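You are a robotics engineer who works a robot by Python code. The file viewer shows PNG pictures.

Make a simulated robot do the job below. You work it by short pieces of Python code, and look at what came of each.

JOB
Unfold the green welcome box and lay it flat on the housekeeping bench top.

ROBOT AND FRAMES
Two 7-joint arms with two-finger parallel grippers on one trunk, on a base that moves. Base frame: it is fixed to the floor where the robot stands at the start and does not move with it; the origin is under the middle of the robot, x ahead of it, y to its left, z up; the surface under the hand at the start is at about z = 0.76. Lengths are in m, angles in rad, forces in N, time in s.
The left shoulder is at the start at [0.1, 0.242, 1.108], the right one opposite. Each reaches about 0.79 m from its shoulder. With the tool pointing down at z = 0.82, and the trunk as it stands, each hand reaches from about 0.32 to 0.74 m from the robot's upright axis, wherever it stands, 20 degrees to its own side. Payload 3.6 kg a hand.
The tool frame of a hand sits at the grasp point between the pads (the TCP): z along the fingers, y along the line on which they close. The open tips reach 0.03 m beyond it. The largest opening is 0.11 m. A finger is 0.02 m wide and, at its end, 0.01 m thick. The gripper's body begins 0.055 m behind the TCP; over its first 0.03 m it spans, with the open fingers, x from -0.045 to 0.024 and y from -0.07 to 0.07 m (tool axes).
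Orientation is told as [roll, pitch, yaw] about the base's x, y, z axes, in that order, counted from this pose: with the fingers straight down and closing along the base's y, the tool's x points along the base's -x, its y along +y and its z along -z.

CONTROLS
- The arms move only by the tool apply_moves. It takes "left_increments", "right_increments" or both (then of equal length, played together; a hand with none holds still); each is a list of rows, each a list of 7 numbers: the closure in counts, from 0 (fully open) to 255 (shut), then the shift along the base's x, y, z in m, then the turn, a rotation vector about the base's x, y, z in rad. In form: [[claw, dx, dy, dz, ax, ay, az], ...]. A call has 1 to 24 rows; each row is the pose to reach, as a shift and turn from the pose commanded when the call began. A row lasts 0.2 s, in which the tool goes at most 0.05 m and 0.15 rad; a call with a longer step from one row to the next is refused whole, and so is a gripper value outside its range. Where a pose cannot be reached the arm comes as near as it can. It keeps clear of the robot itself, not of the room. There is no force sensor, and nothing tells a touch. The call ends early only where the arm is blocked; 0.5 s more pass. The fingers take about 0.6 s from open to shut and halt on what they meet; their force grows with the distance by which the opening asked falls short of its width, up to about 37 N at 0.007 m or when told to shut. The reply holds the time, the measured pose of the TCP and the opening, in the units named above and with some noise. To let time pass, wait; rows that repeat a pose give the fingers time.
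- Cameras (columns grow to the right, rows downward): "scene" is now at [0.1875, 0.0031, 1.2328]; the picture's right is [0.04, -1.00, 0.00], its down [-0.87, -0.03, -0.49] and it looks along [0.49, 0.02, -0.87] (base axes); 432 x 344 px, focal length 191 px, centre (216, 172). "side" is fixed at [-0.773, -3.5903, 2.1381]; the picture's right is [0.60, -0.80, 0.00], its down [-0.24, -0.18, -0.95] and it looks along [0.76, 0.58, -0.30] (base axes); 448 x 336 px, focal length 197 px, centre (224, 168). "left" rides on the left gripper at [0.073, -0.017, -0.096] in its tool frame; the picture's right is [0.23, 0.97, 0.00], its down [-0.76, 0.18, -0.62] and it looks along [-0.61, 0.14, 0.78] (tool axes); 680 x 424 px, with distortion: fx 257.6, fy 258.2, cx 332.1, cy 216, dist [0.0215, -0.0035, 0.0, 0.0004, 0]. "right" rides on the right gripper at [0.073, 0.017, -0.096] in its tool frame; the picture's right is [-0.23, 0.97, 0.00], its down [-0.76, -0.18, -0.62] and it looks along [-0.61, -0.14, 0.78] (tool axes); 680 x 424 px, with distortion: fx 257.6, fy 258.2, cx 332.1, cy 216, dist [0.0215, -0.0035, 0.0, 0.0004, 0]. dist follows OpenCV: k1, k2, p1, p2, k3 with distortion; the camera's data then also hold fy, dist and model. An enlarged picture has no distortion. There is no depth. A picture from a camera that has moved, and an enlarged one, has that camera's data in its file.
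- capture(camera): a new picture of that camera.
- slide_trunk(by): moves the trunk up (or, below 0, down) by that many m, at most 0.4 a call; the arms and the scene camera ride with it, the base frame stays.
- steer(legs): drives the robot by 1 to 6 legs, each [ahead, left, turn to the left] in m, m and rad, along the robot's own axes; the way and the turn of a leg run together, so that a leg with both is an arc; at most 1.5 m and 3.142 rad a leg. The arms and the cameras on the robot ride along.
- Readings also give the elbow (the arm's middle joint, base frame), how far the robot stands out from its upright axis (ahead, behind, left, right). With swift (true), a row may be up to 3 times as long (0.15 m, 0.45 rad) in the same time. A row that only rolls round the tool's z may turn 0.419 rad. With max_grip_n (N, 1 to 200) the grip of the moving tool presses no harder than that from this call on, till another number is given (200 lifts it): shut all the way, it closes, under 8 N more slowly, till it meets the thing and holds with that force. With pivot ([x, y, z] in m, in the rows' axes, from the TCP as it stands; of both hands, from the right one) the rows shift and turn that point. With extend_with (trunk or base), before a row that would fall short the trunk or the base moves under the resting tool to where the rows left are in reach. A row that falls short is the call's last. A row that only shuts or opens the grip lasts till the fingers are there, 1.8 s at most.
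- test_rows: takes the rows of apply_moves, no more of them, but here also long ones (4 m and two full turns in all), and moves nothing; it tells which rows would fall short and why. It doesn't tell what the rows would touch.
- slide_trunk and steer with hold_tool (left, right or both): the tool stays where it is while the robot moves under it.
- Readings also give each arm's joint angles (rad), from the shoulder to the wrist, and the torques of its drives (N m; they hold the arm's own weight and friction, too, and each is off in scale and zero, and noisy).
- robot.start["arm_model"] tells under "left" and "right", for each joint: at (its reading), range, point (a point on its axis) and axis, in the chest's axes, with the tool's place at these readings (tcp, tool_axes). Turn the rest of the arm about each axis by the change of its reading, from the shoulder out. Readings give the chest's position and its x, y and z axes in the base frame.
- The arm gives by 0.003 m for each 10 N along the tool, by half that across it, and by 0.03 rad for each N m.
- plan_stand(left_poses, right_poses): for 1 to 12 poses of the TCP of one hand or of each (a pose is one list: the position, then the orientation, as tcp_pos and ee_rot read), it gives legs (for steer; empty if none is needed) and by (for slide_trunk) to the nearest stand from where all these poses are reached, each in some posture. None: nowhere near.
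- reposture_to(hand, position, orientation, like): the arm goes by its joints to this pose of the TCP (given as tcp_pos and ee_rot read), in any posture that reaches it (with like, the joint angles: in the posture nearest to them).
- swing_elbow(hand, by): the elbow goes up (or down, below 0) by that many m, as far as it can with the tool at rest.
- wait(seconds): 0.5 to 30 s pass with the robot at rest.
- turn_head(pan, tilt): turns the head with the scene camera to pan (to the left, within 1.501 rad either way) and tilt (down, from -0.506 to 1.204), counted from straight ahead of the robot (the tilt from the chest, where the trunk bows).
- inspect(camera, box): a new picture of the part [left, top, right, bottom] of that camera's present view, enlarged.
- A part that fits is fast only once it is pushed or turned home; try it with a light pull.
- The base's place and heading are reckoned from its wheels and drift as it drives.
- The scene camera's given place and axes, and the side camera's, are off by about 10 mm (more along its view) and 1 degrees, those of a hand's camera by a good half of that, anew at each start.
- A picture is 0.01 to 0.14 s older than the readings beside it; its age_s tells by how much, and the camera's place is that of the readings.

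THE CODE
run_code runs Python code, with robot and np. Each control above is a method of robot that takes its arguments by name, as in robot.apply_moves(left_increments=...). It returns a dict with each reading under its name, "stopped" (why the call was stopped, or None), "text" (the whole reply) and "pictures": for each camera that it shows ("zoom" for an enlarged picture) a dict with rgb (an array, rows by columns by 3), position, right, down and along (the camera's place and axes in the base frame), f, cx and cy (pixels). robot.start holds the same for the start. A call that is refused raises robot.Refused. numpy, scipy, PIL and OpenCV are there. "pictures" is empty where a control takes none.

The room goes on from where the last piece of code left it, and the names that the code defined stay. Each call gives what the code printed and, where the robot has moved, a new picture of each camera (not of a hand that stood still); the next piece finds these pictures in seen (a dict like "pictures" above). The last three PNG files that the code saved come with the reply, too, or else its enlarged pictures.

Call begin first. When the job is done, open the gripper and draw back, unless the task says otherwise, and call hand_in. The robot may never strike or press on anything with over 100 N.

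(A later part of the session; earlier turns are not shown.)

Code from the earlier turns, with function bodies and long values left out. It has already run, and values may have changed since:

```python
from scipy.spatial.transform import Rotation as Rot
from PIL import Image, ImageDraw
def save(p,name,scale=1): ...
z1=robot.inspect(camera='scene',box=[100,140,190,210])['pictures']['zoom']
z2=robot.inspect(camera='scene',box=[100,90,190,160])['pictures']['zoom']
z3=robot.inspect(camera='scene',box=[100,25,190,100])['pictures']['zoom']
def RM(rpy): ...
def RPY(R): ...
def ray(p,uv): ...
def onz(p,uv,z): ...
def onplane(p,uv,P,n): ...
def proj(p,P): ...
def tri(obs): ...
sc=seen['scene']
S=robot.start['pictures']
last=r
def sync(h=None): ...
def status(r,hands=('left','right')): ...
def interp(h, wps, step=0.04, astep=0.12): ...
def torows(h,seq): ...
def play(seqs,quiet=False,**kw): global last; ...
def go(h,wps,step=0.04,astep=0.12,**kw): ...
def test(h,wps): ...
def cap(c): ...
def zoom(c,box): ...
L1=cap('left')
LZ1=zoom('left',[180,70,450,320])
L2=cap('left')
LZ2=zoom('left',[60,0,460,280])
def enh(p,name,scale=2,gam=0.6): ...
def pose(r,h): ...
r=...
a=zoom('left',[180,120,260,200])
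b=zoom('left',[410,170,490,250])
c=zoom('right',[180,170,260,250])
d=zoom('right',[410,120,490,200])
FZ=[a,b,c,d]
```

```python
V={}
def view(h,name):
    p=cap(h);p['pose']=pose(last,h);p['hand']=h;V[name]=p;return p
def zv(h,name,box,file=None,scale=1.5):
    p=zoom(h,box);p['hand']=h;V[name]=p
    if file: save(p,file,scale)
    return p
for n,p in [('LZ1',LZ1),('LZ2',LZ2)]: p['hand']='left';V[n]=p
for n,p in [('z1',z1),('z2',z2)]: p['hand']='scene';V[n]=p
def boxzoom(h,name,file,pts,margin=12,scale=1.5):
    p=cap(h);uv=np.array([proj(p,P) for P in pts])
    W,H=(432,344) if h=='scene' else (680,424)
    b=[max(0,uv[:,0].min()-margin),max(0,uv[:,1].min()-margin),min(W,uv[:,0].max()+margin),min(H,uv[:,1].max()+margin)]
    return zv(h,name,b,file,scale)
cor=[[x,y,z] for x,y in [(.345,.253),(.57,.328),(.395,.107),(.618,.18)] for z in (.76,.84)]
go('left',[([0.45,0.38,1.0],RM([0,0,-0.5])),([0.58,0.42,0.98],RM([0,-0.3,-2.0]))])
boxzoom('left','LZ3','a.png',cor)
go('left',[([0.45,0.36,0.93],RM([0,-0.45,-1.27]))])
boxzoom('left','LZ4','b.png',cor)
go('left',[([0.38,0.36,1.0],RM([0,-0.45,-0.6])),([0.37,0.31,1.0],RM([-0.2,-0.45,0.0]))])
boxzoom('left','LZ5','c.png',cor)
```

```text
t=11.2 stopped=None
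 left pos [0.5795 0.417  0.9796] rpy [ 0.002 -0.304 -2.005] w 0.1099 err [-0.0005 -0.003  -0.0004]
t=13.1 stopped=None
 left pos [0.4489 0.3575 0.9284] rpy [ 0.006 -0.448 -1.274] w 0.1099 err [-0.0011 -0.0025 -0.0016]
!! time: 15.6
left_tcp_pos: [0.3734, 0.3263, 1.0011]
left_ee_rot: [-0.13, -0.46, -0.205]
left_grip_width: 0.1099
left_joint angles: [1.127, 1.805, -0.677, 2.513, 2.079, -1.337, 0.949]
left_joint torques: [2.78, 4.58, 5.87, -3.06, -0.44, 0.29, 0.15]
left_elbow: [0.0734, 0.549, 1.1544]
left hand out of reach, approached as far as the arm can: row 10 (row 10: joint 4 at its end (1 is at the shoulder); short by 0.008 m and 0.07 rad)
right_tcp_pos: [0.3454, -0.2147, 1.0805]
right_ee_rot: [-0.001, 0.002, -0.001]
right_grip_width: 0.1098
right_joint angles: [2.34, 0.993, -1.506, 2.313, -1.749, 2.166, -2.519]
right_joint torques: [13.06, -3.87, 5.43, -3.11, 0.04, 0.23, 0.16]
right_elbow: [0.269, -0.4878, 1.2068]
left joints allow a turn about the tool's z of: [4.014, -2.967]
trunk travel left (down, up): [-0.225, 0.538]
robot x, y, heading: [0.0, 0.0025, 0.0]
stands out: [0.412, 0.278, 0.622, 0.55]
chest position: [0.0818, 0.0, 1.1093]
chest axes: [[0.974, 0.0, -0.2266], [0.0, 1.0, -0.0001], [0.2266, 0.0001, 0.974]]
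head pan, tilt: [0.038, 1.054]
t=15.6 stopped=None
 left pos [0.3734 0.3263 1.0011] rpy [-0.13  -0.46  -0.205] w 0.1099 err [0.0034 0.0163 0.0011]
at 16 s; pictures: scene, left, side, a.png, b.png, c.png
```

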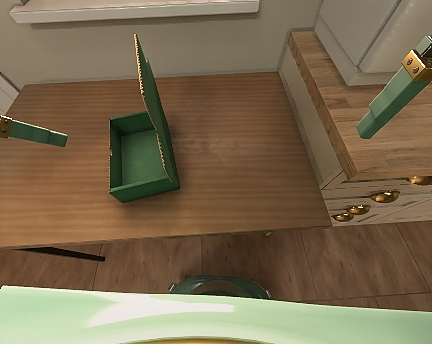

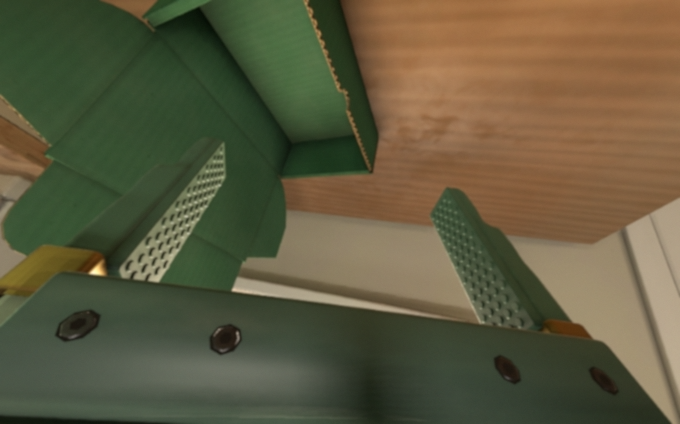

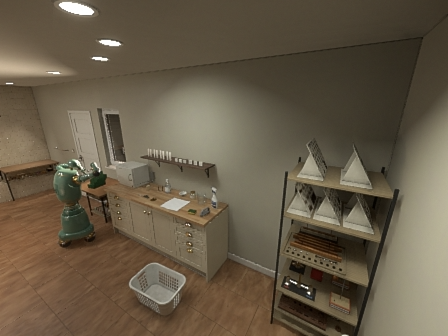

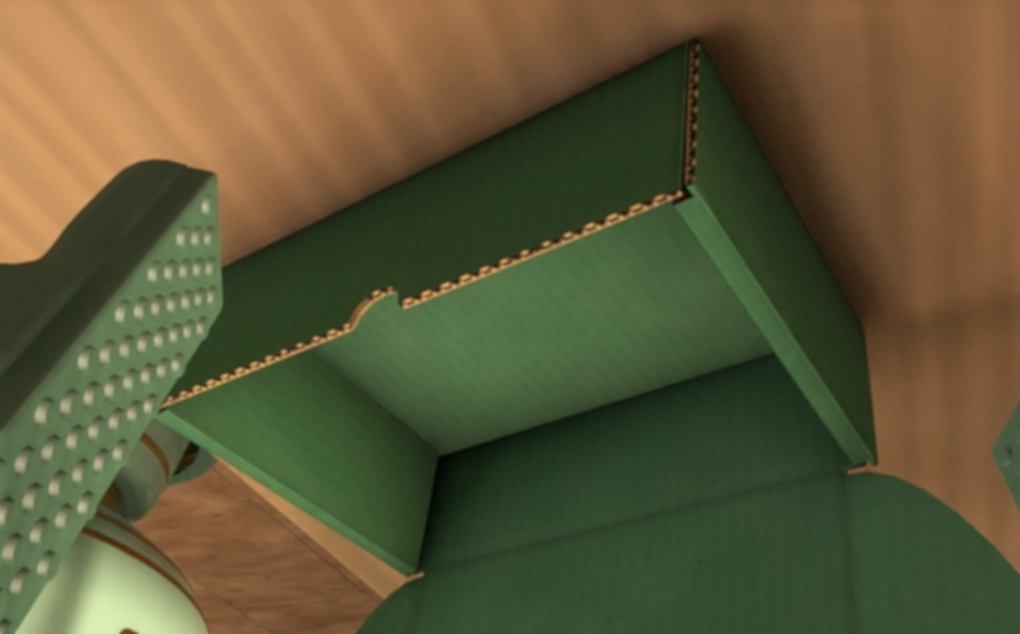

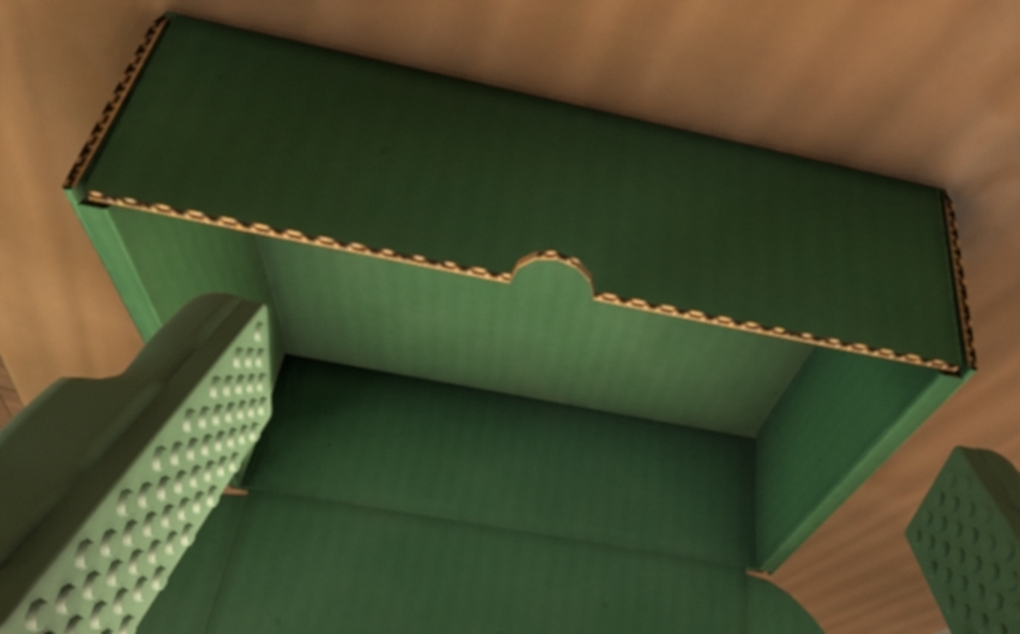

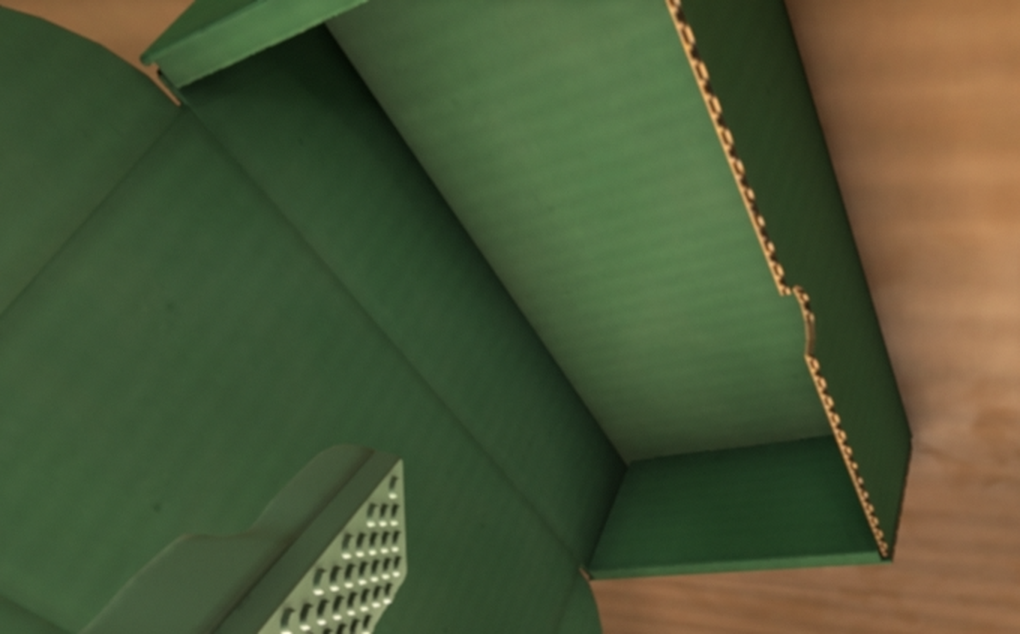

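```python
from scipy.optimize import least_squares
CAL={'left':np.zeros(6),'right':np.zeros(6),'scene':np.zeros(6)}
def cal(p,c=None):
    c=CAL[p['hand']] if c is None else c
    M=np.array([p['right'],p['down'],p['along']]).T
    q=dict(p);q['position']=np.array(p['position'])+M@c[:3]
    M2=M@Rot.from_rotvec(c[3:]).as_matrix()
    q['right'],q['down'],q['along']=M2.T
    return q
OBS={'A':{'LZ1':(308,146),'LZ4':(64,188),'z1':(88,510)},
'B':{'LZ1':(345,47),'LZ4':(165,14),'z1':(226,610)},
'C':{'LZ1':(797,241),'LZ2':(740,467),'LZ3':(697,186),'LZ4':(976,370),'LZ5':(893,561),'z2':(92,287)},
'D':{'LZ1':(784,143),'LZ2':(727,392),'LZ3':(699,38),'LZ4':(950,191),'LZ5':(913,437)},
'E':{'LZ1':(377,240),'LZ2':(163,180),'LZ3':(439,456),'LZ4':(286,354),'LZ5':(326,22)},
'F':{'LZ1':(673,294),'LZ2':(514,499),'LZ4':(756,438),'LZ5':(627,463)},
'N1':{'LZ1':(541,191),'LZ2':(550,222),'LZ3':(352,328),'LZ4':(510,280),'LZ5':(783,292),'z1':(97,152)},
'N2':{'LZ1':(586,201),'LZ2':(592,277),'LZ3':(403,305),'LZ4':(595,298),'LZ5':(809,357),'z1':(97,82),'z2':(97,563)},
'Pn':{'LZ1':(356,324),'LZ2':(33,231),'LZ3':(423,575),'LZ4':(247,492),'LZ5':(180,104)},
'Pf':{'LZ1':(670,378),'LZ3':(847,472),'LZ4':(748,571),'LZ5':(582,568),'LZ2':(486,587)}}
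SC={'z1':2,'z2':2}
def uvof(v,uv): return np.array(uv)/SC.get(v,1.5)
names=list(OBS)
X0=np.array([tri([(V[v],uvof(v,uv)) for v,uv in OBS[n].items()])[0] for n in names])
# fingers in tool frame
NOM={'left':dict(position=np.array([0.073,-0.017,-0.096]),right=np.array([0.2263,0.9741,0]),down=np.array([-0.7623,0.1773,-0.6224]),along=np.array([-0.6064,0.1403,0.7827])),
'right':dict(position=np.array([0.073,0.017,-0.096]),right=np.array([-0.2263,0.9741,0]),down=np.array([-0.7623,-0.1773,-0.6224]),along=np.array([-0.6064,-0.1403,0.7827]))}
def toolcam(p,h):
    q=dict(p);q.update(NOM[h]);q['hand']=h;return q
FO={'left':[(toolcam(FZ[0],'left'),(360,113),(1,-1)),(toolcam(FZ[0],'left'),(367,299),(-1,-1)),(toolcam(FZ[1],'left'),(323,90),(1,1)),(toolcam(FZ[1],'left'),(233,240),(-1,1))],
'right':[(toolcam(FZ[2],'right'),(349,90),(1,-1)),(toolcam(FZ[2],'right'),(436,237),(-1,-1)),(toolcam(FZ[3],'right'),(260,97),(1,1)),(toolcam(FZ[3],'right'),(259,277),(-1,1))]}
def res(x):
    c={'left':x[:6],'scene':x[6:12]};fg=x[12:15];X=x[15:].reshape(-1,3);o=[]
    for n,P in zip(names,X):
        for v,uv in OBS[n].items():
            p=cal(V[v],c[V[v]['hand']]);o+=list((proj(p,P)-uvof(v,uv))/p['f']/0.003)
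    for p,uv,(sx,sy) in FO['left']:
        o+=list((proj(cal(p,c['left']),[sx*fg[0],sy*fg[1],fg[2]])-uv)/p['f']/0.003)
    o+=list(x[:3]/.005)+list(x[3:6]/.01)+list(x[6:9]/.01)+list(x[9:12]/.017)+list((fg-[.01,.056,.03])/[.001,.0015,.002])
    return np.array(o)
s=least_squares(res,np.r_[np.zeros(12),.01,.056,.03,X0.ravel()])
print(s.cost,len(s.fun),s.x[:6],s.x[6:12],s.x[12:15])
PT=dict(zip(names,s.x[15:].reshape(-1,3)))
for n in names: print(n,PT[n])
print(np.sqrt(np.diag(np.linalg.inv(s.jac.T@s.jac)))[:21])
CAL['left']=s.x[:6];CAL['scene']=s.x[6:12];FG=s.x[12:15]
print(np.round(s.fun,1))
```

```text
96.37521972228363 121 [-0.002  -0.0034  0.0127 -0.007  -0.0058  0.0081] [-0.0047  0.0021  0.0007 -0.0054 -0.0081 -0.0074] [0.0096 0.056  0.0303]
A [0.3451 0.2591 0.8317]
B [0.3458 0.2569 0.761 ]
C [0.5671 0.3307 0.8313]
D [0.5668 0.3304 0.7629]
E [0.4015 0.1395 0.7817]
F [0.6032 0.189  0.7647]
N1 [0.4462 0.2901 0.8309]
N2 [0.4674 0.2973 0.8315]
Pn [0.4015 0.122  0.8333]
Pf [0.6021 0.1871 0.8342]
[0.0004 0.0008 0.001  0.0024 0.0021 0.0024 0.0064 0.006  0.0061 0.0103 0.0115 0.0111 0.0002 0.0005 0.0012 0.0008 0.0015 0.0014 0.0008 0.0016 0.002 ]
[ 0.1 -0.3 -0.2  0.1  0.2 -0.2  0.1  0.5  0.  -0.3  0.   0.1 -0.9  0.2 -0.2  0.8 -1.1 -2.5  0.2  1.1 -0.8  0.   0.1  0.  -0.9 -0.1 -0.  -0.3 -0.5
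 -2.  -0.   1.4 -0.3  0.3  1.8  3.4  6.1  0.9 -3.7  1.6  0.1  5.3 -2.6 -5.3  0.1 -0.4  0.5  0.2 -0.2  0.7 -0.2 -0.7 -0.2  0.8 -0.9 -1.3  0.6 -1.5
  0.4  0.5  0.6  0.8  0.2 -0.2  0.5  0.6 -0.8 -1.1  0.2 -0.6  0.9  0.6 -0.  -0.2 -0.3  0.3 -0.3  0.1  0.3  0.2 -0.5  0.5  0.1 -1.6 -0.6  0.4  0.6
 -0.2  0.5 -0.3  0.  -1.6  0.7  2.2 -0.2  0.6 -1.1 -1.7 -0.3  0.4 -0.   0.9 -0.1 -0.7  0.4 -0.8 -0.4 -0.7  2.5 -0.7 -0.6  0.8 -0.5  0.2  0.1 -0.3
 -0.5 -0.4 -0.4 -0.   0.1]
at 16 s; pictures: none, as the robot has not moved
```

```python
for k in ['E','F']: OBS.pop(k)
names=list(OBS)
s=least_squares(res,np.r_[s.x[:15],np.array([PT[n] for n in names]).ravel()],loss='soft_l1')
print(s.cost,len(s.fun),s.x[:6],s.x[6:12],s.x[12:15])
PT=dict(zip(names,s.x[15:].reshape(-1,3)))
for n in names: print(n,PT[n])
CAL['left']=s.x[:6];CAL['scene']=s.x[6:12];FG=s.x[12:15]
def resr(x):
    o=[]
    for p,uv,(sx,sy) in FO['right']:
        o+=list((proj(cal(p,x),[sx*FG[0],sy*FG[1],FG[2]])-uv)/p['f']/0.003)
    for n,uv in [('A',(580,33)),('C',(584,218))]:
        p=dict(S['right']);o+=list((proj(cal(p,x),PT[n])-uv)/p['f']/0.005)
    return np.array(o+list(x[:3]/.006)+list(x[3:6]/.01))
s2=least_squares(resr,np.zeros(6));print(s2.x,np.round(s2.fun,1));CAL['right']=s2.x
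d=PT['C']-PT['A'];print(np.linalg.norm(d),np.arctan2(d[1],d[0]))
sc['hand']='scene';c=cal(sc)
for uv in [(0,247),(330,226),(278,72),(25,85),(0,125)]: print(uv,onz(c,uv,.76))
c=cal(V['LZ3']);print('far back top',onz(c,np.array((877,464))/1.5,.832),'bottom',onz(c,np.array((864,328))/1.5,.761))
c=cal(V['LZ5']);print('near back top',onz(c,np.array((140,60))/1.5,.832),onz(c,np.array((178,88))/1.5,.832))
L1['hand']='left';c=cal(L1)
for uv in [(165,0),(185,150),(680,126),(420,245)]: print(uv,onz(c,uv,.76))
L2['hand']='left';c=cal(L2)
for uv in [(680,238),(370,302)]: print(uv,onz(c,uv,.76))
p=cap('left');p['hand']='left';c=cal(p)
for uv in [(592,243),(680,196),(290,209)]: print(uv,onz(c,uv,.76))
```

```text
18.409103658866545 103 [-0.0018 -0.0033  0.0117 -0.0032 -0.0074  0.0072] [-0.004   0.0031 -0.0005 -0.0077 -0.0077 -0.005 ] [0.0097 0.0567 0.0312]
A [0.3439 0.2591 0.8308]
B [0.3444 0.2571 0.7596]
C [0.5674 0.3309 0.8293]
D [0.567  0.3305 0.7603]
N1 [0.4455 0.2899 0.8295]
N2 [0.4668 0.2972 0.8302]
Pn [0.4001 0.1204 0.8321]
Pf [0.6021 0.1862 0.8324]
[ 0.004  -0.0002  0.007   0.0069 -0.0082  0.0124] [ 0.1 -0.  -0.1 -0.7 -0.1 -0.1  0.3  0.9 -0.1 -0.4 -0.3  0.   0.7 -0.   1.2  0.7 -0.8  1.2]
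0.23477727610636936 0.31104874850966713
(0, 247) [0.2243 0.5144 0.76  ]
(330, 226) [ 0.3085 -0.2634  0.76  ]
(278, 72) [ 0.9125 -0.2041  0.76  ]
(25, 85) [0.793  0.7659 0.76  ]
(0, 125) [0.5918 0.7404 0.76  ]
far back top [0.6132 0.1871 0.832 ] bottom [0.6135 0.1842 0.761 ]
near back top [0.3899 0.1155 0.832 ] [0.3964 0.1222 0.832 ]
(165, 0) [0.2504 0.3083 0.76  ]
(185, 150) [0.274  0.0787 0.76  ]
(680, 126) [0.8287 0.4971 0.76  ]
(420, 245) [0.8646 0.032  0.76  ]
(680, 238) [0.806  0.7662 0.76  ]
(370, 302) [0.8479 0.2944 0.76  ]
(592, 243) [0.7907 0.7678 0.76  ]
(680, 196) [0.6207 0.7505 0.76  ]
(290, 209) [0.8605 0.1262 0.76  ]
at 16 s; pictures: none, as the robot has not moved
```

```python
yaw0=0.311;u=np.array([np.cos(yaw0),np.sin(yaw0),0]);v=np.array([-np.sin(yaw0),np.cos(yaw0),0]);ez=np.array([0,0,1.])
C0=np.array([0.4786,0.2231,0.76])
z3['hand']='scene'
c=cal(V['LZ1'])
for uv in [(297,546),(668,592),(200,483),(761,556)]:
    P=onplane(c,np.array(uv)/1.5,PT['Pn'],v)-C0;print(uv,P@u,P@v,P[2])
c=cal(p)
for uv in [(47,155),(245,260),(5,240),(20,255)]:
    P=onplane(c,np.array(uv),PT['Pn'],v)-C0;print(uv,P@u,P@v,P[2])
G=C0+0.113*u+0.03*v;G[2]=0.825
beta=0.103;C1=np.array([0.446,0.25,0.76]);dy=beta+np.pi/2-yaw0
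G1=C1+Rot.from_rotvec([0,0,dy]).apply(G-C0)
print(G,G1)
test('left',[([0.45,0.38,1.0],RM([0,0,-0.6])),(G+[0,0,.1],RM([0,0,yaw0-np.pi/2])),(G,RM([0,0,yaw0-np.pi/2])),(G1,RM([0,0,beta]))])
r=robot.turn_head(pan=1.0,tilt=0.75);save(r['pictures']['scene'],'a.png',1.5)
r=robot.turn_head(pan=0.3,tilt=1.054)
```

```text
(297, 546) -0.10597813237313834 -0.07375644851699147 0.21420028895010423
(668, 592) 0.10424507437454592 -0.0737564485169915 0.21426724928923813
(200, 483) -0.16491385642321613 -0.07375644851699147 0.187075861486671
(761, 556) 0.16416605445772425 -0.0737564485169915 0.18602312598738346
(47, 155) -0.10452807727380674 -0.07375644851699145 0.2159427010057824
(245, 260) 0.10341434293913808 -0.07375644851699145 0.2135574563083471
(5, 240) -0.09302455141123571 -0.07375644851699145 0.27269808868022083
(20, 255) -0.08298860757852979 -0.07375644851699145 0.2784713336795075
[0.577  0.2862 0.825 ] [0.4045 0.3593 0.825 ]
every row is in reach
Traceback (most recent call last):
  File "code13", line 16, in <module>
    r=robot.turn_head(pan=1.0,tilt=0.75);save(r['pictures']['scene'],'a.png',1.5)
                                              ~~~~~~~~~~~~~^^^^^^^^^
KeyError: 'scene'
at 17 s; pictures: scene, side
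```

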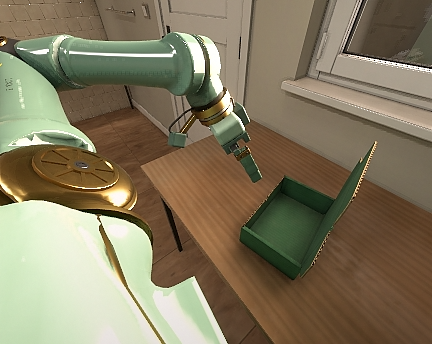

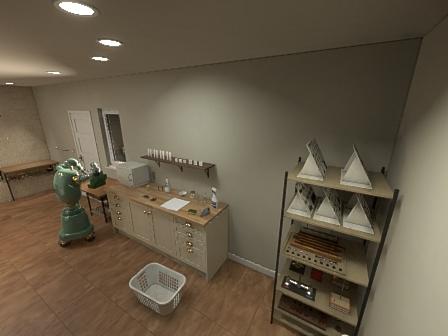

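```python
last=robot.turn_head(pan=0.3,tilt=1.054)
def W2C(w): return int(round(255*(1-w/0.11)))
Rg=RM([0,0,yaw0-np.pi/2])
go('left',[([0.45,0.38,1.0],RM([0,0,-0.6]),W2C(0.05)),(G+[0,0,.1]+0.02*v,Rg),(G+[0,0,.05],Rg)])
def overlay(h,pts,file,box=None,scale=1.5):
    p=cap(h) if box is None else zoom(h,box);p['hand']=h;c=cal(p)
    im=Image.fromarray(p['rgb']).resize((int(p['rgb'].shape[1]*scale),int(p['rgb'].shape[0]*scale)),Image.LANCZOS);d=ImageDraw.Draw(im)
    for P in pts:
        x,y=proj(c,P)*scale;d.ellipse([x-3,y-3,x+3,y+3],outline='red')
    im.save(file);return p
overlay('left',list(PT.values())+[[G[0],G[1],0.831]],'a.png')
```

```text
t=21.8 stopped=None
 left pos [0.582  0.287  0.8754] rpy [-0.001  0.    -1.261] w 0.0501 err [0.005  0.0008 0.0004]
at 22 s; pictures: scene, left, side, a.png
```

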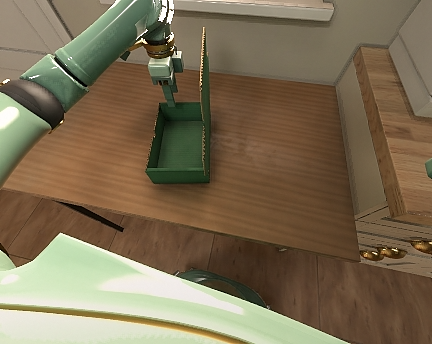

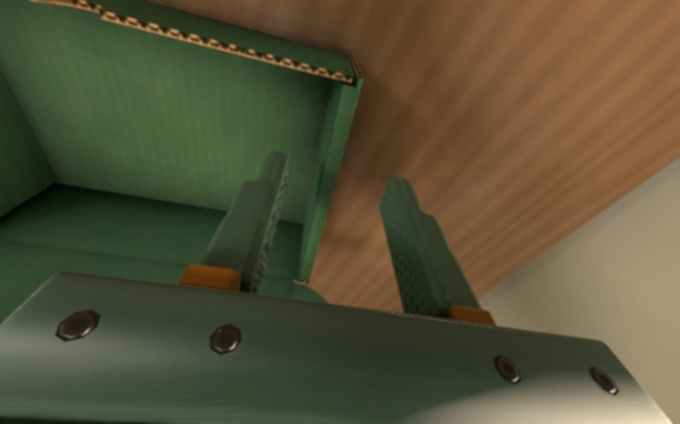

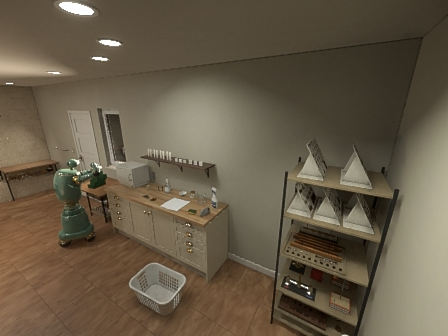

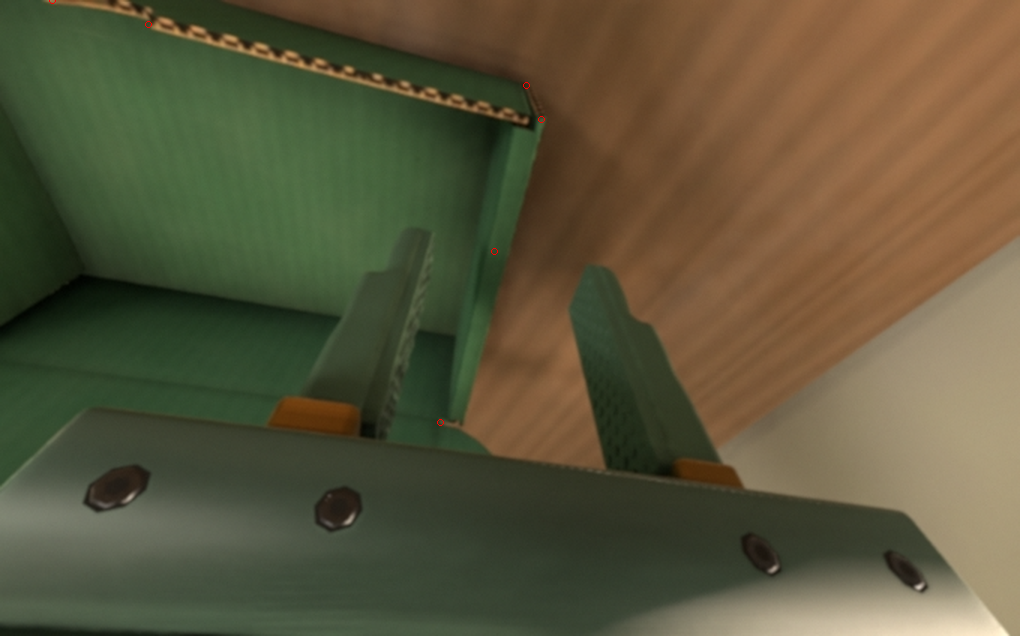

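```python
sync()
go('left',[(G+[0,0,.03],Rg),(G,Rg)],step=0.02)
go('left',[(None,None,255)],max_grip_n=12)
last=robot.wait(seconds=0.5);status(last)
```

```text
t=23.6 stopped=None
 left pos [0.5743 0.2847 0.825 ] rpy [-0.001  0.    -1.261] w 0.0501 err [-0.0027 -0.0015  0.    ]
t=26.8 stopped=None
 left pos [0.5754 0.2852 0.8252] rpy [ 0.001  0.002 -1.261] w 0.0091 err [-0.0016 -0.001   0.0002]
t=27.3 stopped=None
 left pos [0.5754 0.2852 0.8252] rpy [ 0.001  0.002 -1.261] w 0.0091 err [-0.0016 -0.001   0.0002]
 right pos [ 0.3456 -0.2149  1.0804] rpy [-0.001  0.002 -0.001] w 0.1098 err [ 0.0003 -0.0001 -0.0002]
at 27 s; pictures: scene, left, side
```

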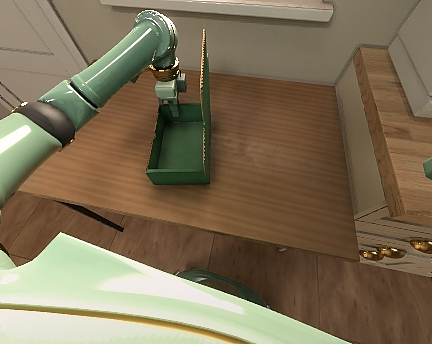

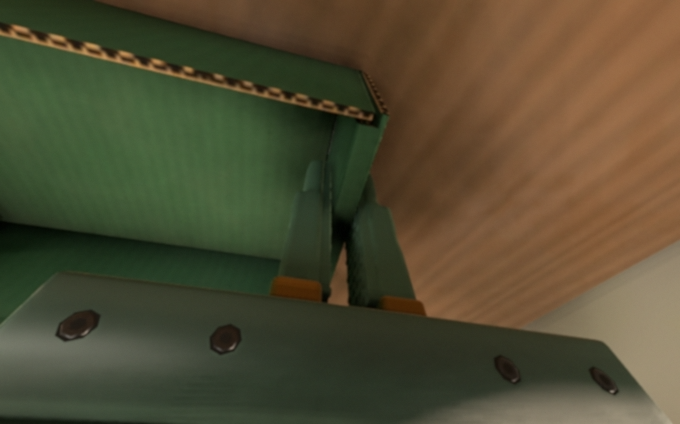

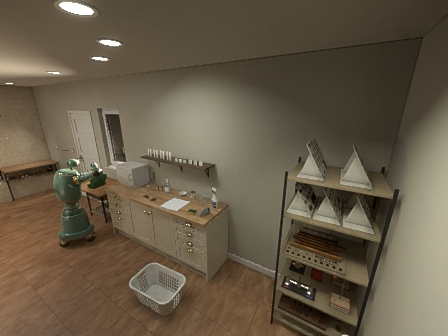

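```python
wps=[(G+[0,0,.003],Rg)]
N=20
for i in range(1,N+1):
    f=i/N;Q=Rot.from_rotvec([0,0,dy*f]).as_matrix()
    wps.append((C0+(C1-C0)*f+Q@(G-C0)+[0,0,.003],Q@Rg))
wps.append((G1,RM([0,0,beta])))
go('left',wps)
```

```text
t=32.3 stopped=None
 left pos [0.4004 0.3586 0.8262] rpy [-0.002  0.002  0.108] w 0.0091 err [-0.0041 -0.0007  0.0012]
at 32 s; pictures: scene, left, side
```

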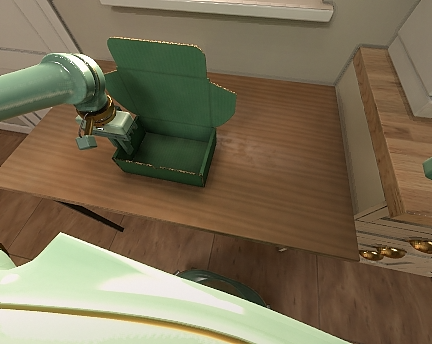

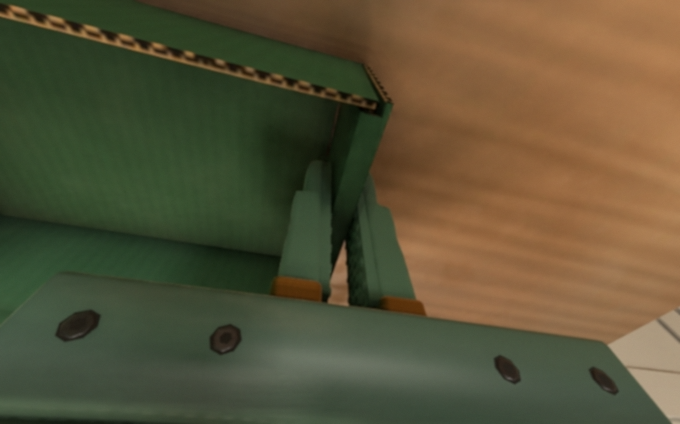

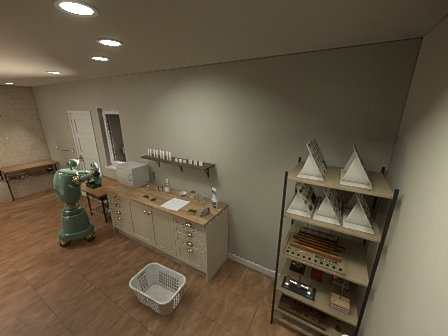

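```python
go('left',[(None,None,W2C(0.04))])
go('left',[(G1+[0,0,.06],None),(G1+[-0.02,0.04,.15],None)])
last=robot.steer(legs=[[-0.025,0.2,0.0],[0,0,0.103]]);print(last['text']);sync()
last=robot.turn_head(pan=0.0,tilt=0.95)
```

```text
t=32.8 stopped=None
 left pos [0.4004 0.3579 0.8253] rpy [-0.004  0.004  0.108] w 0.0402 err [-0.0041 -0.0014  0.0003]
t=34.4 stopped=None
 left pos [0.3814 0.3997 0.9751] rpy [-0.004  0.002  0.108] w 0.0402 err [-0.0031  0.0004  0.0001]
time: 37.1
left_tcp_pos: [0.3135, 0.6341, 0.9753]
left_ee_rot: [-0.004, 0.002, 0.207]
left_grip_width: 0.0402
left_joint angles: [1.136, 1.51, -0.682, 2.187, 2.473, -2.229, 1.573]
left_joint torques: [5.71, 4.24, 7.12, -1.66, -0.21, 0.0, 0.11]
left_elbow: [0.0604, 0.7641, 1.1034]
right_tcp_pos: [0.3393, 0.0182, 1.0806]
right_ee_rot: [-0.001, 0.001, 0.101]
right_grip_width: 0.1098
right_joint angles: [2.328, 0.995, -1.508, 2.314, -1.756, 2.157, -2.515]
right_joint torques: [13.32, -3.61, 5.57, -3.22, 0.04, 0.26, 0.2]
right_elbow: [0.2884, -0.2613, 1.2089]
trunk travel left (down, up): [-0.225, 0.538]
robot x, y, heading: [-0.026, 0.1993, 0.105]
stands out: [0.432, 0.29, 0.62, 0.55]
chest position: [0.0544, 0.2068, 1.1115]
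chest axes: [[0.9699, 0.0977, -0.223], [-0.1003, 0.995, -0.0004], [0.2219, 0.0228, 0.9748]]
head pan, tilt: [0.302, 1.052]
at 38 s; pictures: scene, right, left, side
```

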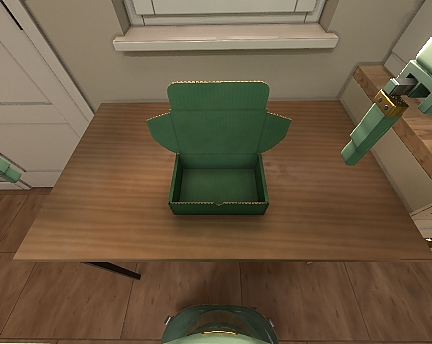

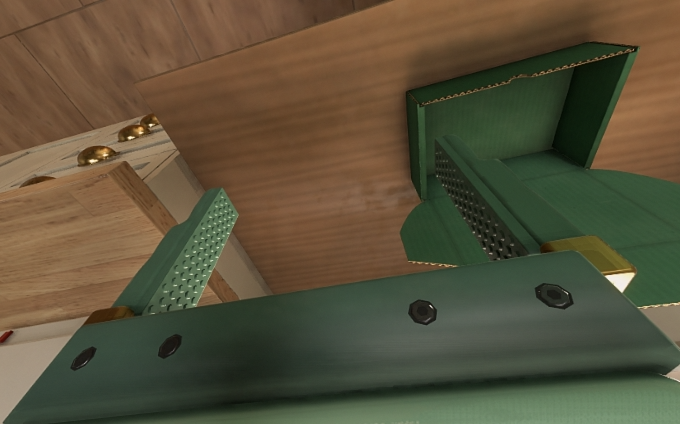

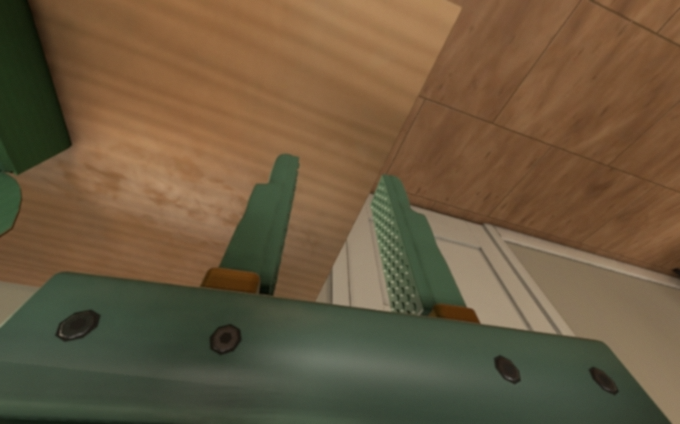

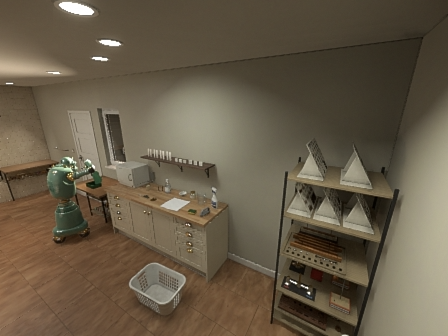

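```python
sync()
BC=np.array([0.443,0.25,0.76]);BY=0.105
def Q(): return Rot.from_rotvec([0,0,BY]).as_matrix()
def B(a,b,z): return BC+Q()@np.array([a,b,z])
def Bi(P): return Q().T@(np.array(P)-BC)
def BR(r=0,p=0,y=0): return Q()@RM([r,p,y])
def corB(): return [B(a,b,z) for a in (-.076,.076) for b in (-.118,.118) for z in (0,.072)]
boxzoom('scene','SZ1','a.png',corB(),margin=6,scale=2.5)
go('right',[(B(-.05,-.12,.25),BR()),(B(-.04,-.06,.17),BR(0,0,0.0))])
boxzoom('right','RZ1','b.png',corB())
go('left',[(B(-.05,.25,.22),BR()),(B(-.04,.15,.17),BR(0,0,0))])
boxzoom('left','LZ6','c.png',corB())
```

```text
t=40.1 stopped=None
 right pos [0.4126 0.1856 0.9299] rpy [-0.001  0.001  0.108] w 0.1098 err [ 0.0031 -0.0005 -0.0001]
t=42.0 stopped=None
 left pos [0.3854 0.3948 0.93  ] rpy [0.002 0.002 0.108] w 0.0402 err [-0.0021 -0.0002  0.    ]
at 42 s; pictures: scene, right, left, side, a.png, b.png, c.png
```

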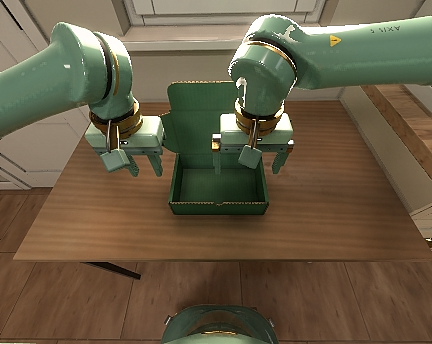

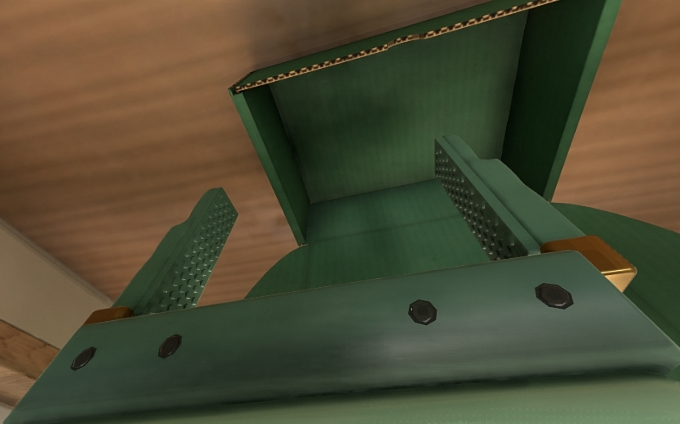

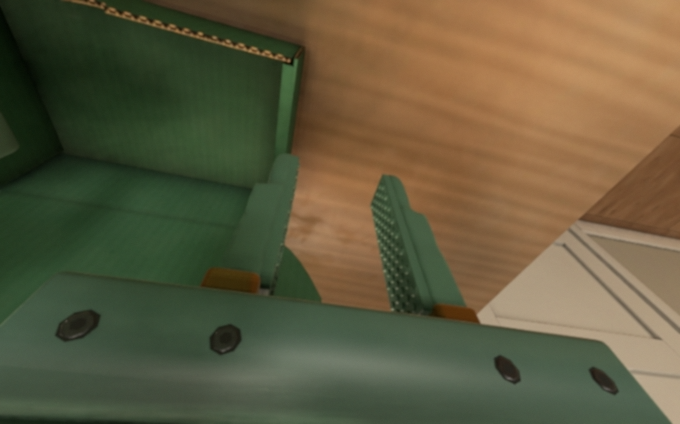

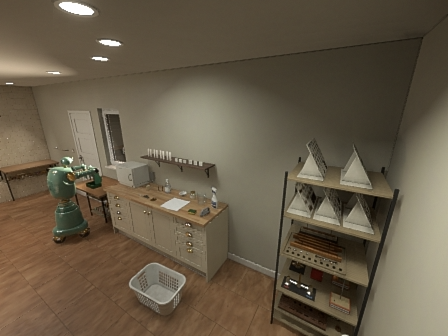

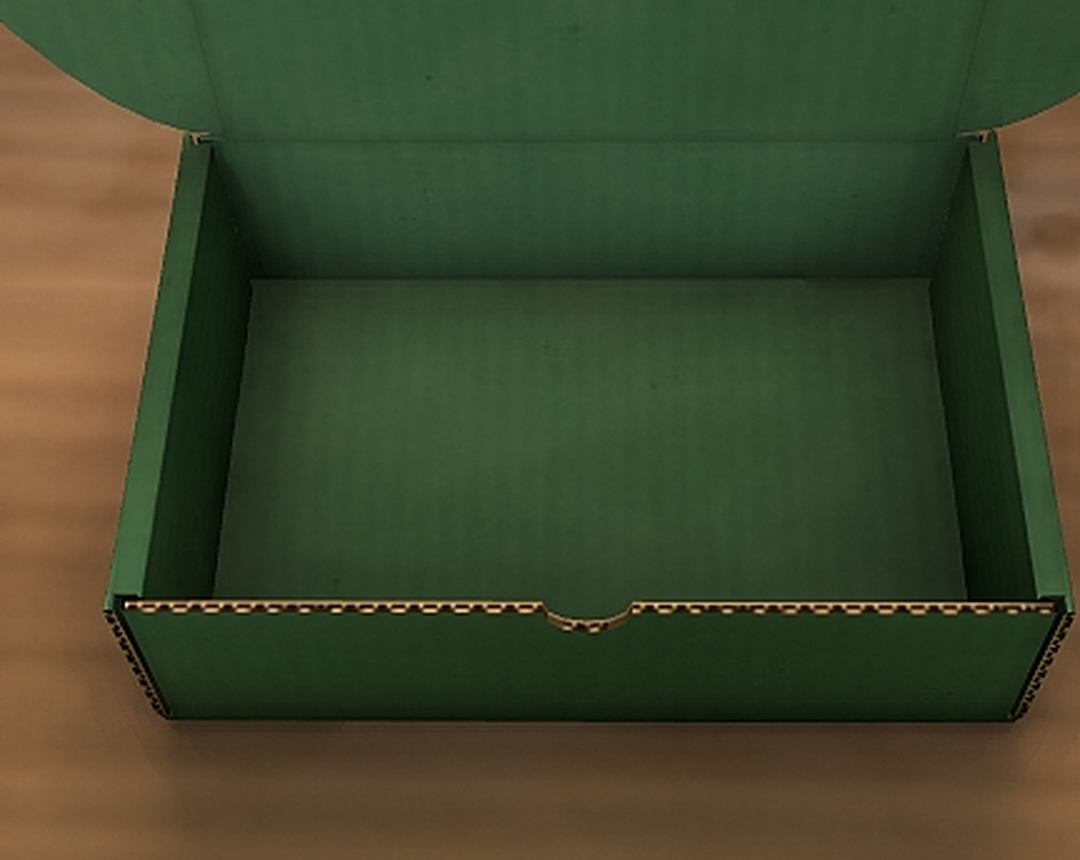

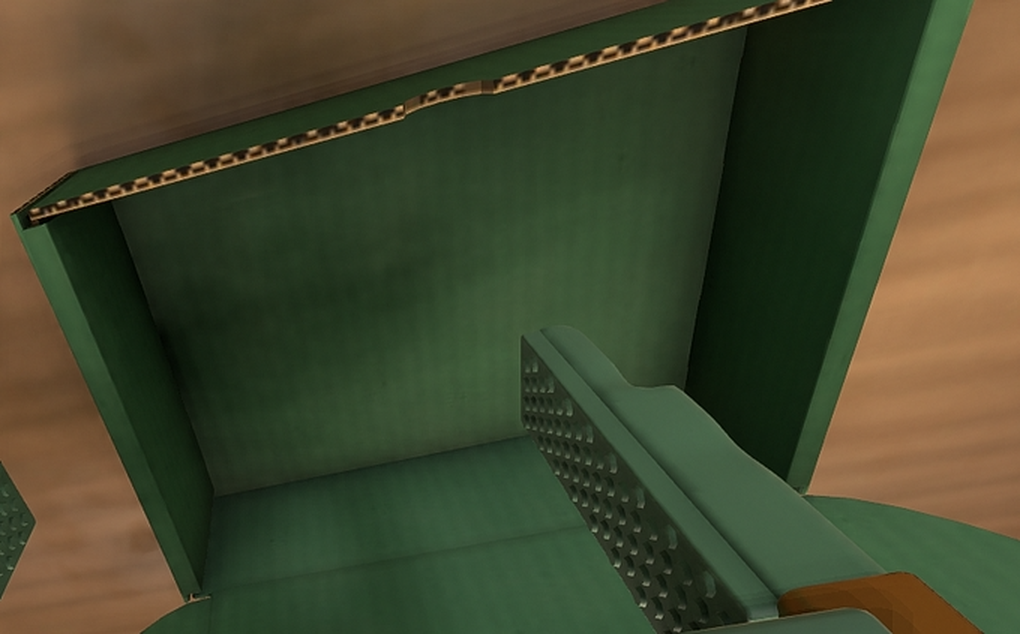

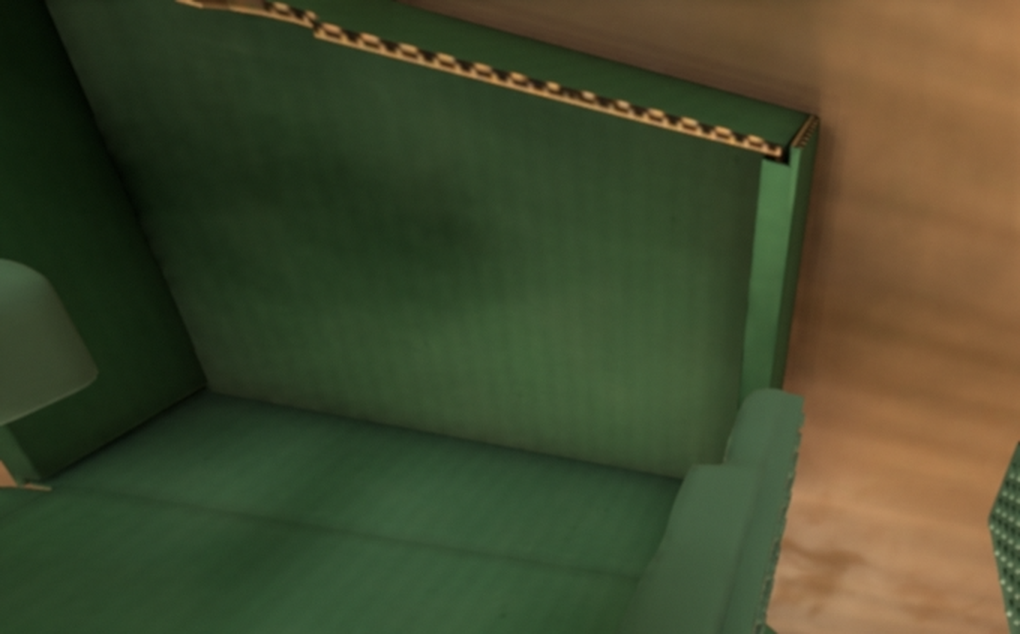

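```python
PB={n:np.array([-(P-C0)@v,(P-C0)@u,P[2]-.76]) for n,P in PT.items()}
for n in PB: print(n,PB[n])
O2={'SZ1':(2.5,{'C':(104,610),'D':(166,717),'A':(1075,612),'B':(1017,718),'N2':(541,607),'N1':(633,607),'Pf':(214,140),'Pn':(958,136)}),
'RZ1':(1.5,{'A':(11,214),'B':(74,170),'N1':(403,114),'N2':(494,86),'Pn':(211,598)}),
'LZ6':(1.5,{'C':(803,146),'D':(818,116),'N2':(315,31),'N1':(178,1),'Pn':(50,488)})}
def res3(x):
    c={'left':CAL['left'],'right':x[3:9],'scene':x[9:15]};o=[]
    Qq=Rot.from_rotvec([0,0,x[2]]).as_matrix();T=np.array([x[0],x[1],.76])
    for vn,(sc_,ob) in O2.items():
        p=cal(V[vn],c[V[vn]['hand']])
        for n,uv in ob.items(): o+=list((proj(p,T+Qq@PB[n])-np.array(uv)/sc_)/p['f']/0.004)
    o+=list(resr(x[3:9]))
    for n in OBS:
        for vn,uv in OBS[n].items():
            if vn in('z1','z2'):
                p=cal(V[vn],c['scene']);o+=list((proj(p,PT[n])-uvof(vn,uv))/p['f']/0.004)
    return np.array(o+list(x[9:12]/.01)+list(x[12:15]/.017))
s3=least_squares(res3,np.r_[.443,.25,.105,CAL['right'],CAL['scene']],loss='soft_l1');print(s3.x,np.round(s3.fun,1))
BC=np.array([s3.x[0],s3.x[1],.76]);BY=s3.x[2];CAL['right']=s3.x[3:9];CAL['scene']=s3.x[9:15]
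c=cal(V['SZ1'])
for uv,z in [((252,279),.763),((930,279),.763),((215,595),.763),((965,595),.763),((142,595),.832),((1036,595),.832),((211,146),.832),((970,146),.832)]: print(Bi(onz(c,np.array(uv)/2.5,z)))
```

```text
A [-0.0755 -0.1172  0.0708]
B [-0.0734 -0.1174 -0.0004]
C [-0.0755  0.1175  0.0693]
D [-0.0752  0.117   0.0003]
N1 [-0.0738 -0.0111  0.0695]
N2 [-0.0741  0.0114  0.0702]
Pn [ 0.0738 -0.1061  0.0721]
Pf [0.0729 0.1062 0.0724]
[ 0.4364  0.2469  0.1014  0.0038 -0.0004  0.007   0.0052 -0.0079  0.0104 -0.0014  0.004   0.0038 -0.0076 -0.0154 -0.0016] [ 0.4  0.2 -0.4  0.5 -0.3 -0.2 -0.1  0.   0.  -0.1  0.1 -0.1  1.  -0.1 -0.3  0.  -0.6  0.1  0.1  1.8 -1.1 -0.4 -0.7  0.1 -1.4 -1.3 -1.2  0.7  0.8
 -0.2  0.8 -0.8 10.2  0.   1.2 -0.8  0.3 -0.3  0.1 -1.   0.4  0.2  0.7  1.2  0.4 -0.3 -0.4  0.2  0.6 -0.1  1.2  0.5 -0.8  1.  -0.1 -0.1  0.2  0.3
  0.1 -0.2  0.1 -0.2 -0.2  0.1 -0.2 -0.  -0.1  0.4  0.4 -0.4 -0.9 -0.1]
[0.0734 0.1079 0.003 ]
[ 0.0732 -0.1091  0.003 ]
[-0.0383  0.1066  0.003 ]
[-0.0379 -0.1071  0.003 ]
[-0.0723  0.1089  0.072 ]
[-0.0719 -0.1087  0.072 ]
[0.0707 0.109  0.072 ]
[ 0.0702 -0.1097  0.072 ]
at 42 s; pictures: none, as the robot has not moved
```

```python
TIP=0.031
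def tcp(tip,R): return np.array(tip)-TIP*R[:,2]
def tip(h,r=None):
    P,R=pose(last if r is None else r,h);return P+TIP*R[:,2]
def T(a,b,z,R,g=None): return (tcp(B(a,b,z),R),R,g)
def tq(h): return np.array(last[h+'_joint torques'])
RL=BR(0,-0.15,0);RR=BR(0.55,0,0)
go('right',[T(-.055,-.12,.14,RR,255)],max_grip_n=20)
go('left',[T(0.0,.07,.14,RL,255),T(.02,.055,.06,RL),T(.025,.055,.02,RL)],max_grip_n=20)
sync()
for z in [.012,.008,.006,.004,.002,.0,-.002]:
    go('left',[T(.025,.055,z,RL)],quiet=True);print(z,Bi(tip('left')),tq('left'))
```

```text
t=43.5 stopped=None
 right pos [0.3963 0.1038 0.9256] rpy [0.55  0.001 0.105] w 0.0750 err [ 0.0008 -0.002  -0.0008]
t=45.6 stopped=None
 left pos [0.4487 0.3033 0.8109] rpy [-0.003 -0.152  0.107] w 0.0000 err [-0.0024 -0.0004  0.0002]
0.012 [0.0253 0.0556 0.0121] [10.78 -1.42  6.78  3.74 -0.4  -0.09  0.16]
0.008 [0.0267 0.0557 0.0087] [10.79 -0.98  6.97  3.77 -0.37 -0.04  0.14]
0.006 [0.0264 0.0573 0.0065] [10.82 -1.82  6.95  3.4  -0.42 -0.02  0.11]
0.004 [0.027  0.0559 0.0037] [10.68 -1.76  6.74  3.56 -0.38 -0.03  0.12]
0.002 [0.026  0.0553 0.0039] [ 9.85 -1.64  6.02  2.14 -0.51  0.1   0.1 ]
0.0 [0.026  0.0553 0.0038] [ 8.27 -1.7   4.77  1.3  -0.47  0.2   0.11]
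-0.002 [0.026  0.0554 0.0037] [ 6.94 -1.51  3.32  0.3  -0.36  0.34  0.1 ]
at 49 s; pictures: scene, right, left, side
```

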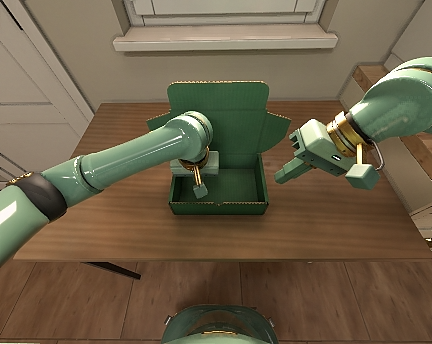

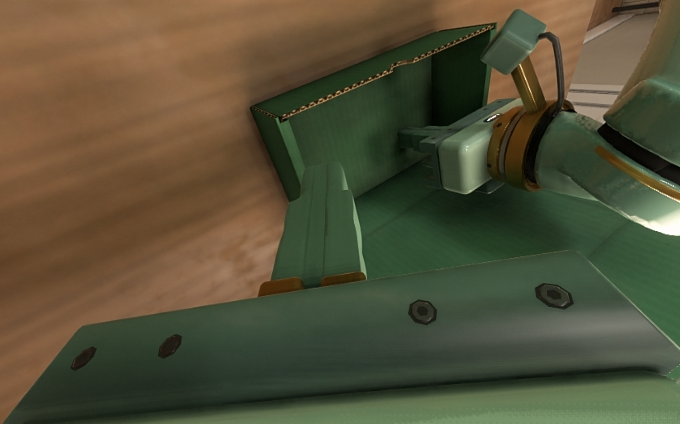

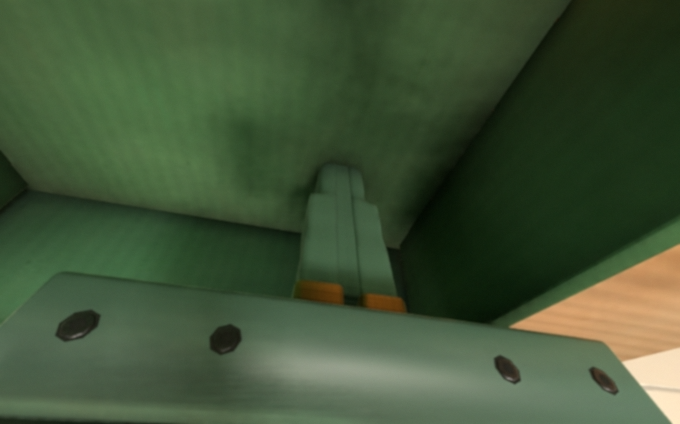

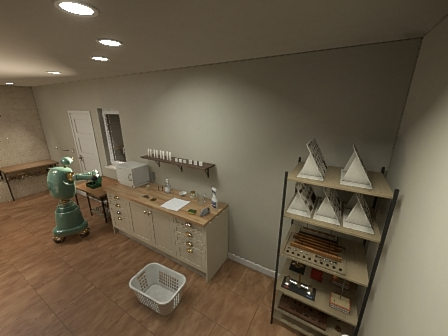

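```python
AM=robot.start['arm_model']
def fk(h,r):
    m=AM[h];q=np.array(r[h+'_joint angles'])-np.array(m['at'])
    Rc=np.array(r['chest axes']).T;pc=np.array(r['chest position'])
    Rr=Rc.copy();t=pc.copy();ax=[];pts=[];frames=[]
    for i in range(7):
        a=Rr@np.array(m['axis'][i]);p=Rr@np.array(m['point'][i])+t
        ax.append(a);pts.append(p)
        D=Rot.from_rotvec(a/np.linalg.norm(a)*q[i]).as_matrix()
        Rr=D@Rr;t=D@(t-p)+p;frames.append((Rr.copy(),t.copy()))
    return np.array(ax),np.array(pts),Rr@np.array(m['tcp'])+t,frames
def force(h,r0,r=None):
    # force that the hand exerts at its tip (box axes), from torque change
    r=last if r is None else r
    ax,pts,P,_=fk(h,r);P=tip(h,r)
    J=np.cross(ax,P-pts);w=np.array([1/.3,1/.3,1/.2,1/.2,1/.05,1/.05,1/.05])
    d=np.array(r[h+'_joint torques'])-np.array(r0[h+'_joint torques'])
    return np.round(Q().T@np.linalg.lstsq(J*w[:,None],d*w,rcond=None)[0],1)
print(fk('left',last)[2],last['left_tcp_pos'])
r0=dict(last);r0['left_joint torques']=[10.75,-1.5,6.85,3.6,-0.4,-0.04,0.13];print(force('left',r0));L0=r0
go('right',[T(-.052,-.07,.10,RR),T(-.052,-.05,.058,RR)],step=0.02)
print(Bi(tip('right')))
```

```text
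[0.4521 0.3044 0.7949] [0.452, 0.3041, 0.7943]
[  3.4  -2.9 -15.3]
t=51.2 stopped=None
 right pos [0.3919 0.1773 0.8451] rpy [ 0.543 -0.002  0.106] w 0.0002 err [0.0005 0.0015 0.0007]
[-0.0514 -0.0487  0.0586]
at 51 s; pictures: scene, right, side
```

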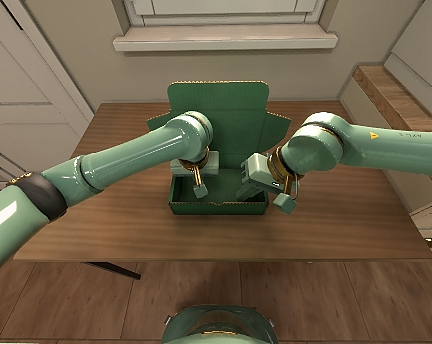

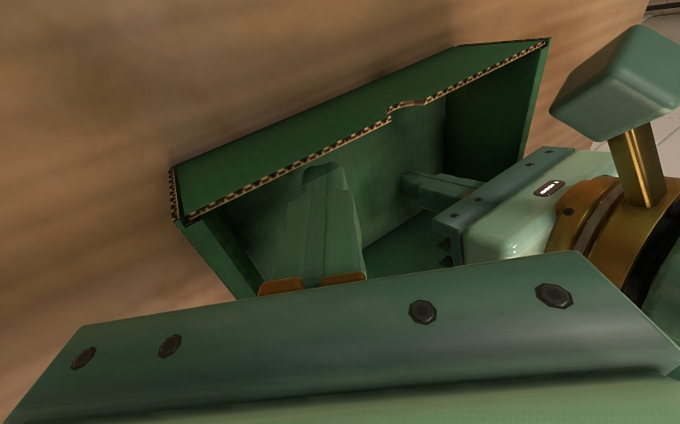

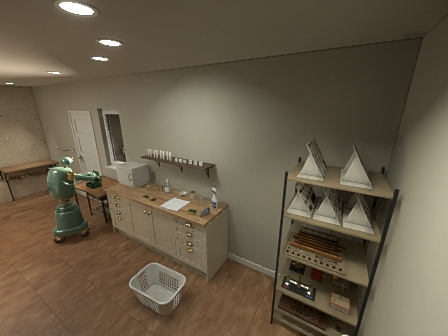

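```python
go('right',[T(-.056,-.05,.058,RR)],quiet=True);R_0=last
for a in [-.058,-.060,-.062,-.064,-.066,-.068,-.070,-.072]:
    go('right',[T(a,-.05,.058,RR)],quiet=True);f=force('right',R_0)
    print(a,Bi(tip('right')),f,force('left',L0))
    if np.linalg.norm(f)>12: break
enh(zoom('right',[150,130,310,310]),'a.png',1.5,0.8)
enh(zoom('scene',[160,145,280,225]),'b.png',2.5,0.8)
```

```text
-0.058 [-0.0579 -0.0481  0.0599] [ 0.   1.2 -1.4] [  2.7  -2.1 -13.4]
-0.06 [-0.0604 -0.0486  0.059 ] [ 0.1  0.7 -1.5] [  2.8  -2.1 -13.6]
-0.062 [-0.0624 -0.0487  0.0588] [-1.9  0.6 -1.1] [  2.8  -2.  -13.8]
-0.064 [-0.0635 -0.0489  0.0594] [-1.   1.7 -2.6] [  3.3  -2.4 -14. ]
-0.066 [-0.0657 -0.0472  0.0585] [-1.6  1.  -1.9] [  3.2  -2.2 -14. ]
-0.068 [-0.0683 -0.0484  0.0594] [-4.9  2.2 -3.6] [  3.8  -2.3 -14.3]
-0.07 [-0.0684 -0.0477  0.0592] [-5.2  1.7 -2.5] [  5.6  -2.6 -15. ]
-0.072 [-0.0709 -0.0488  0.0595] [-6.6  1.4 -2.4] [  7.7  -2.9 -17. ]
at 56 s; pictures: scene, right, side, a.png, b.png
```

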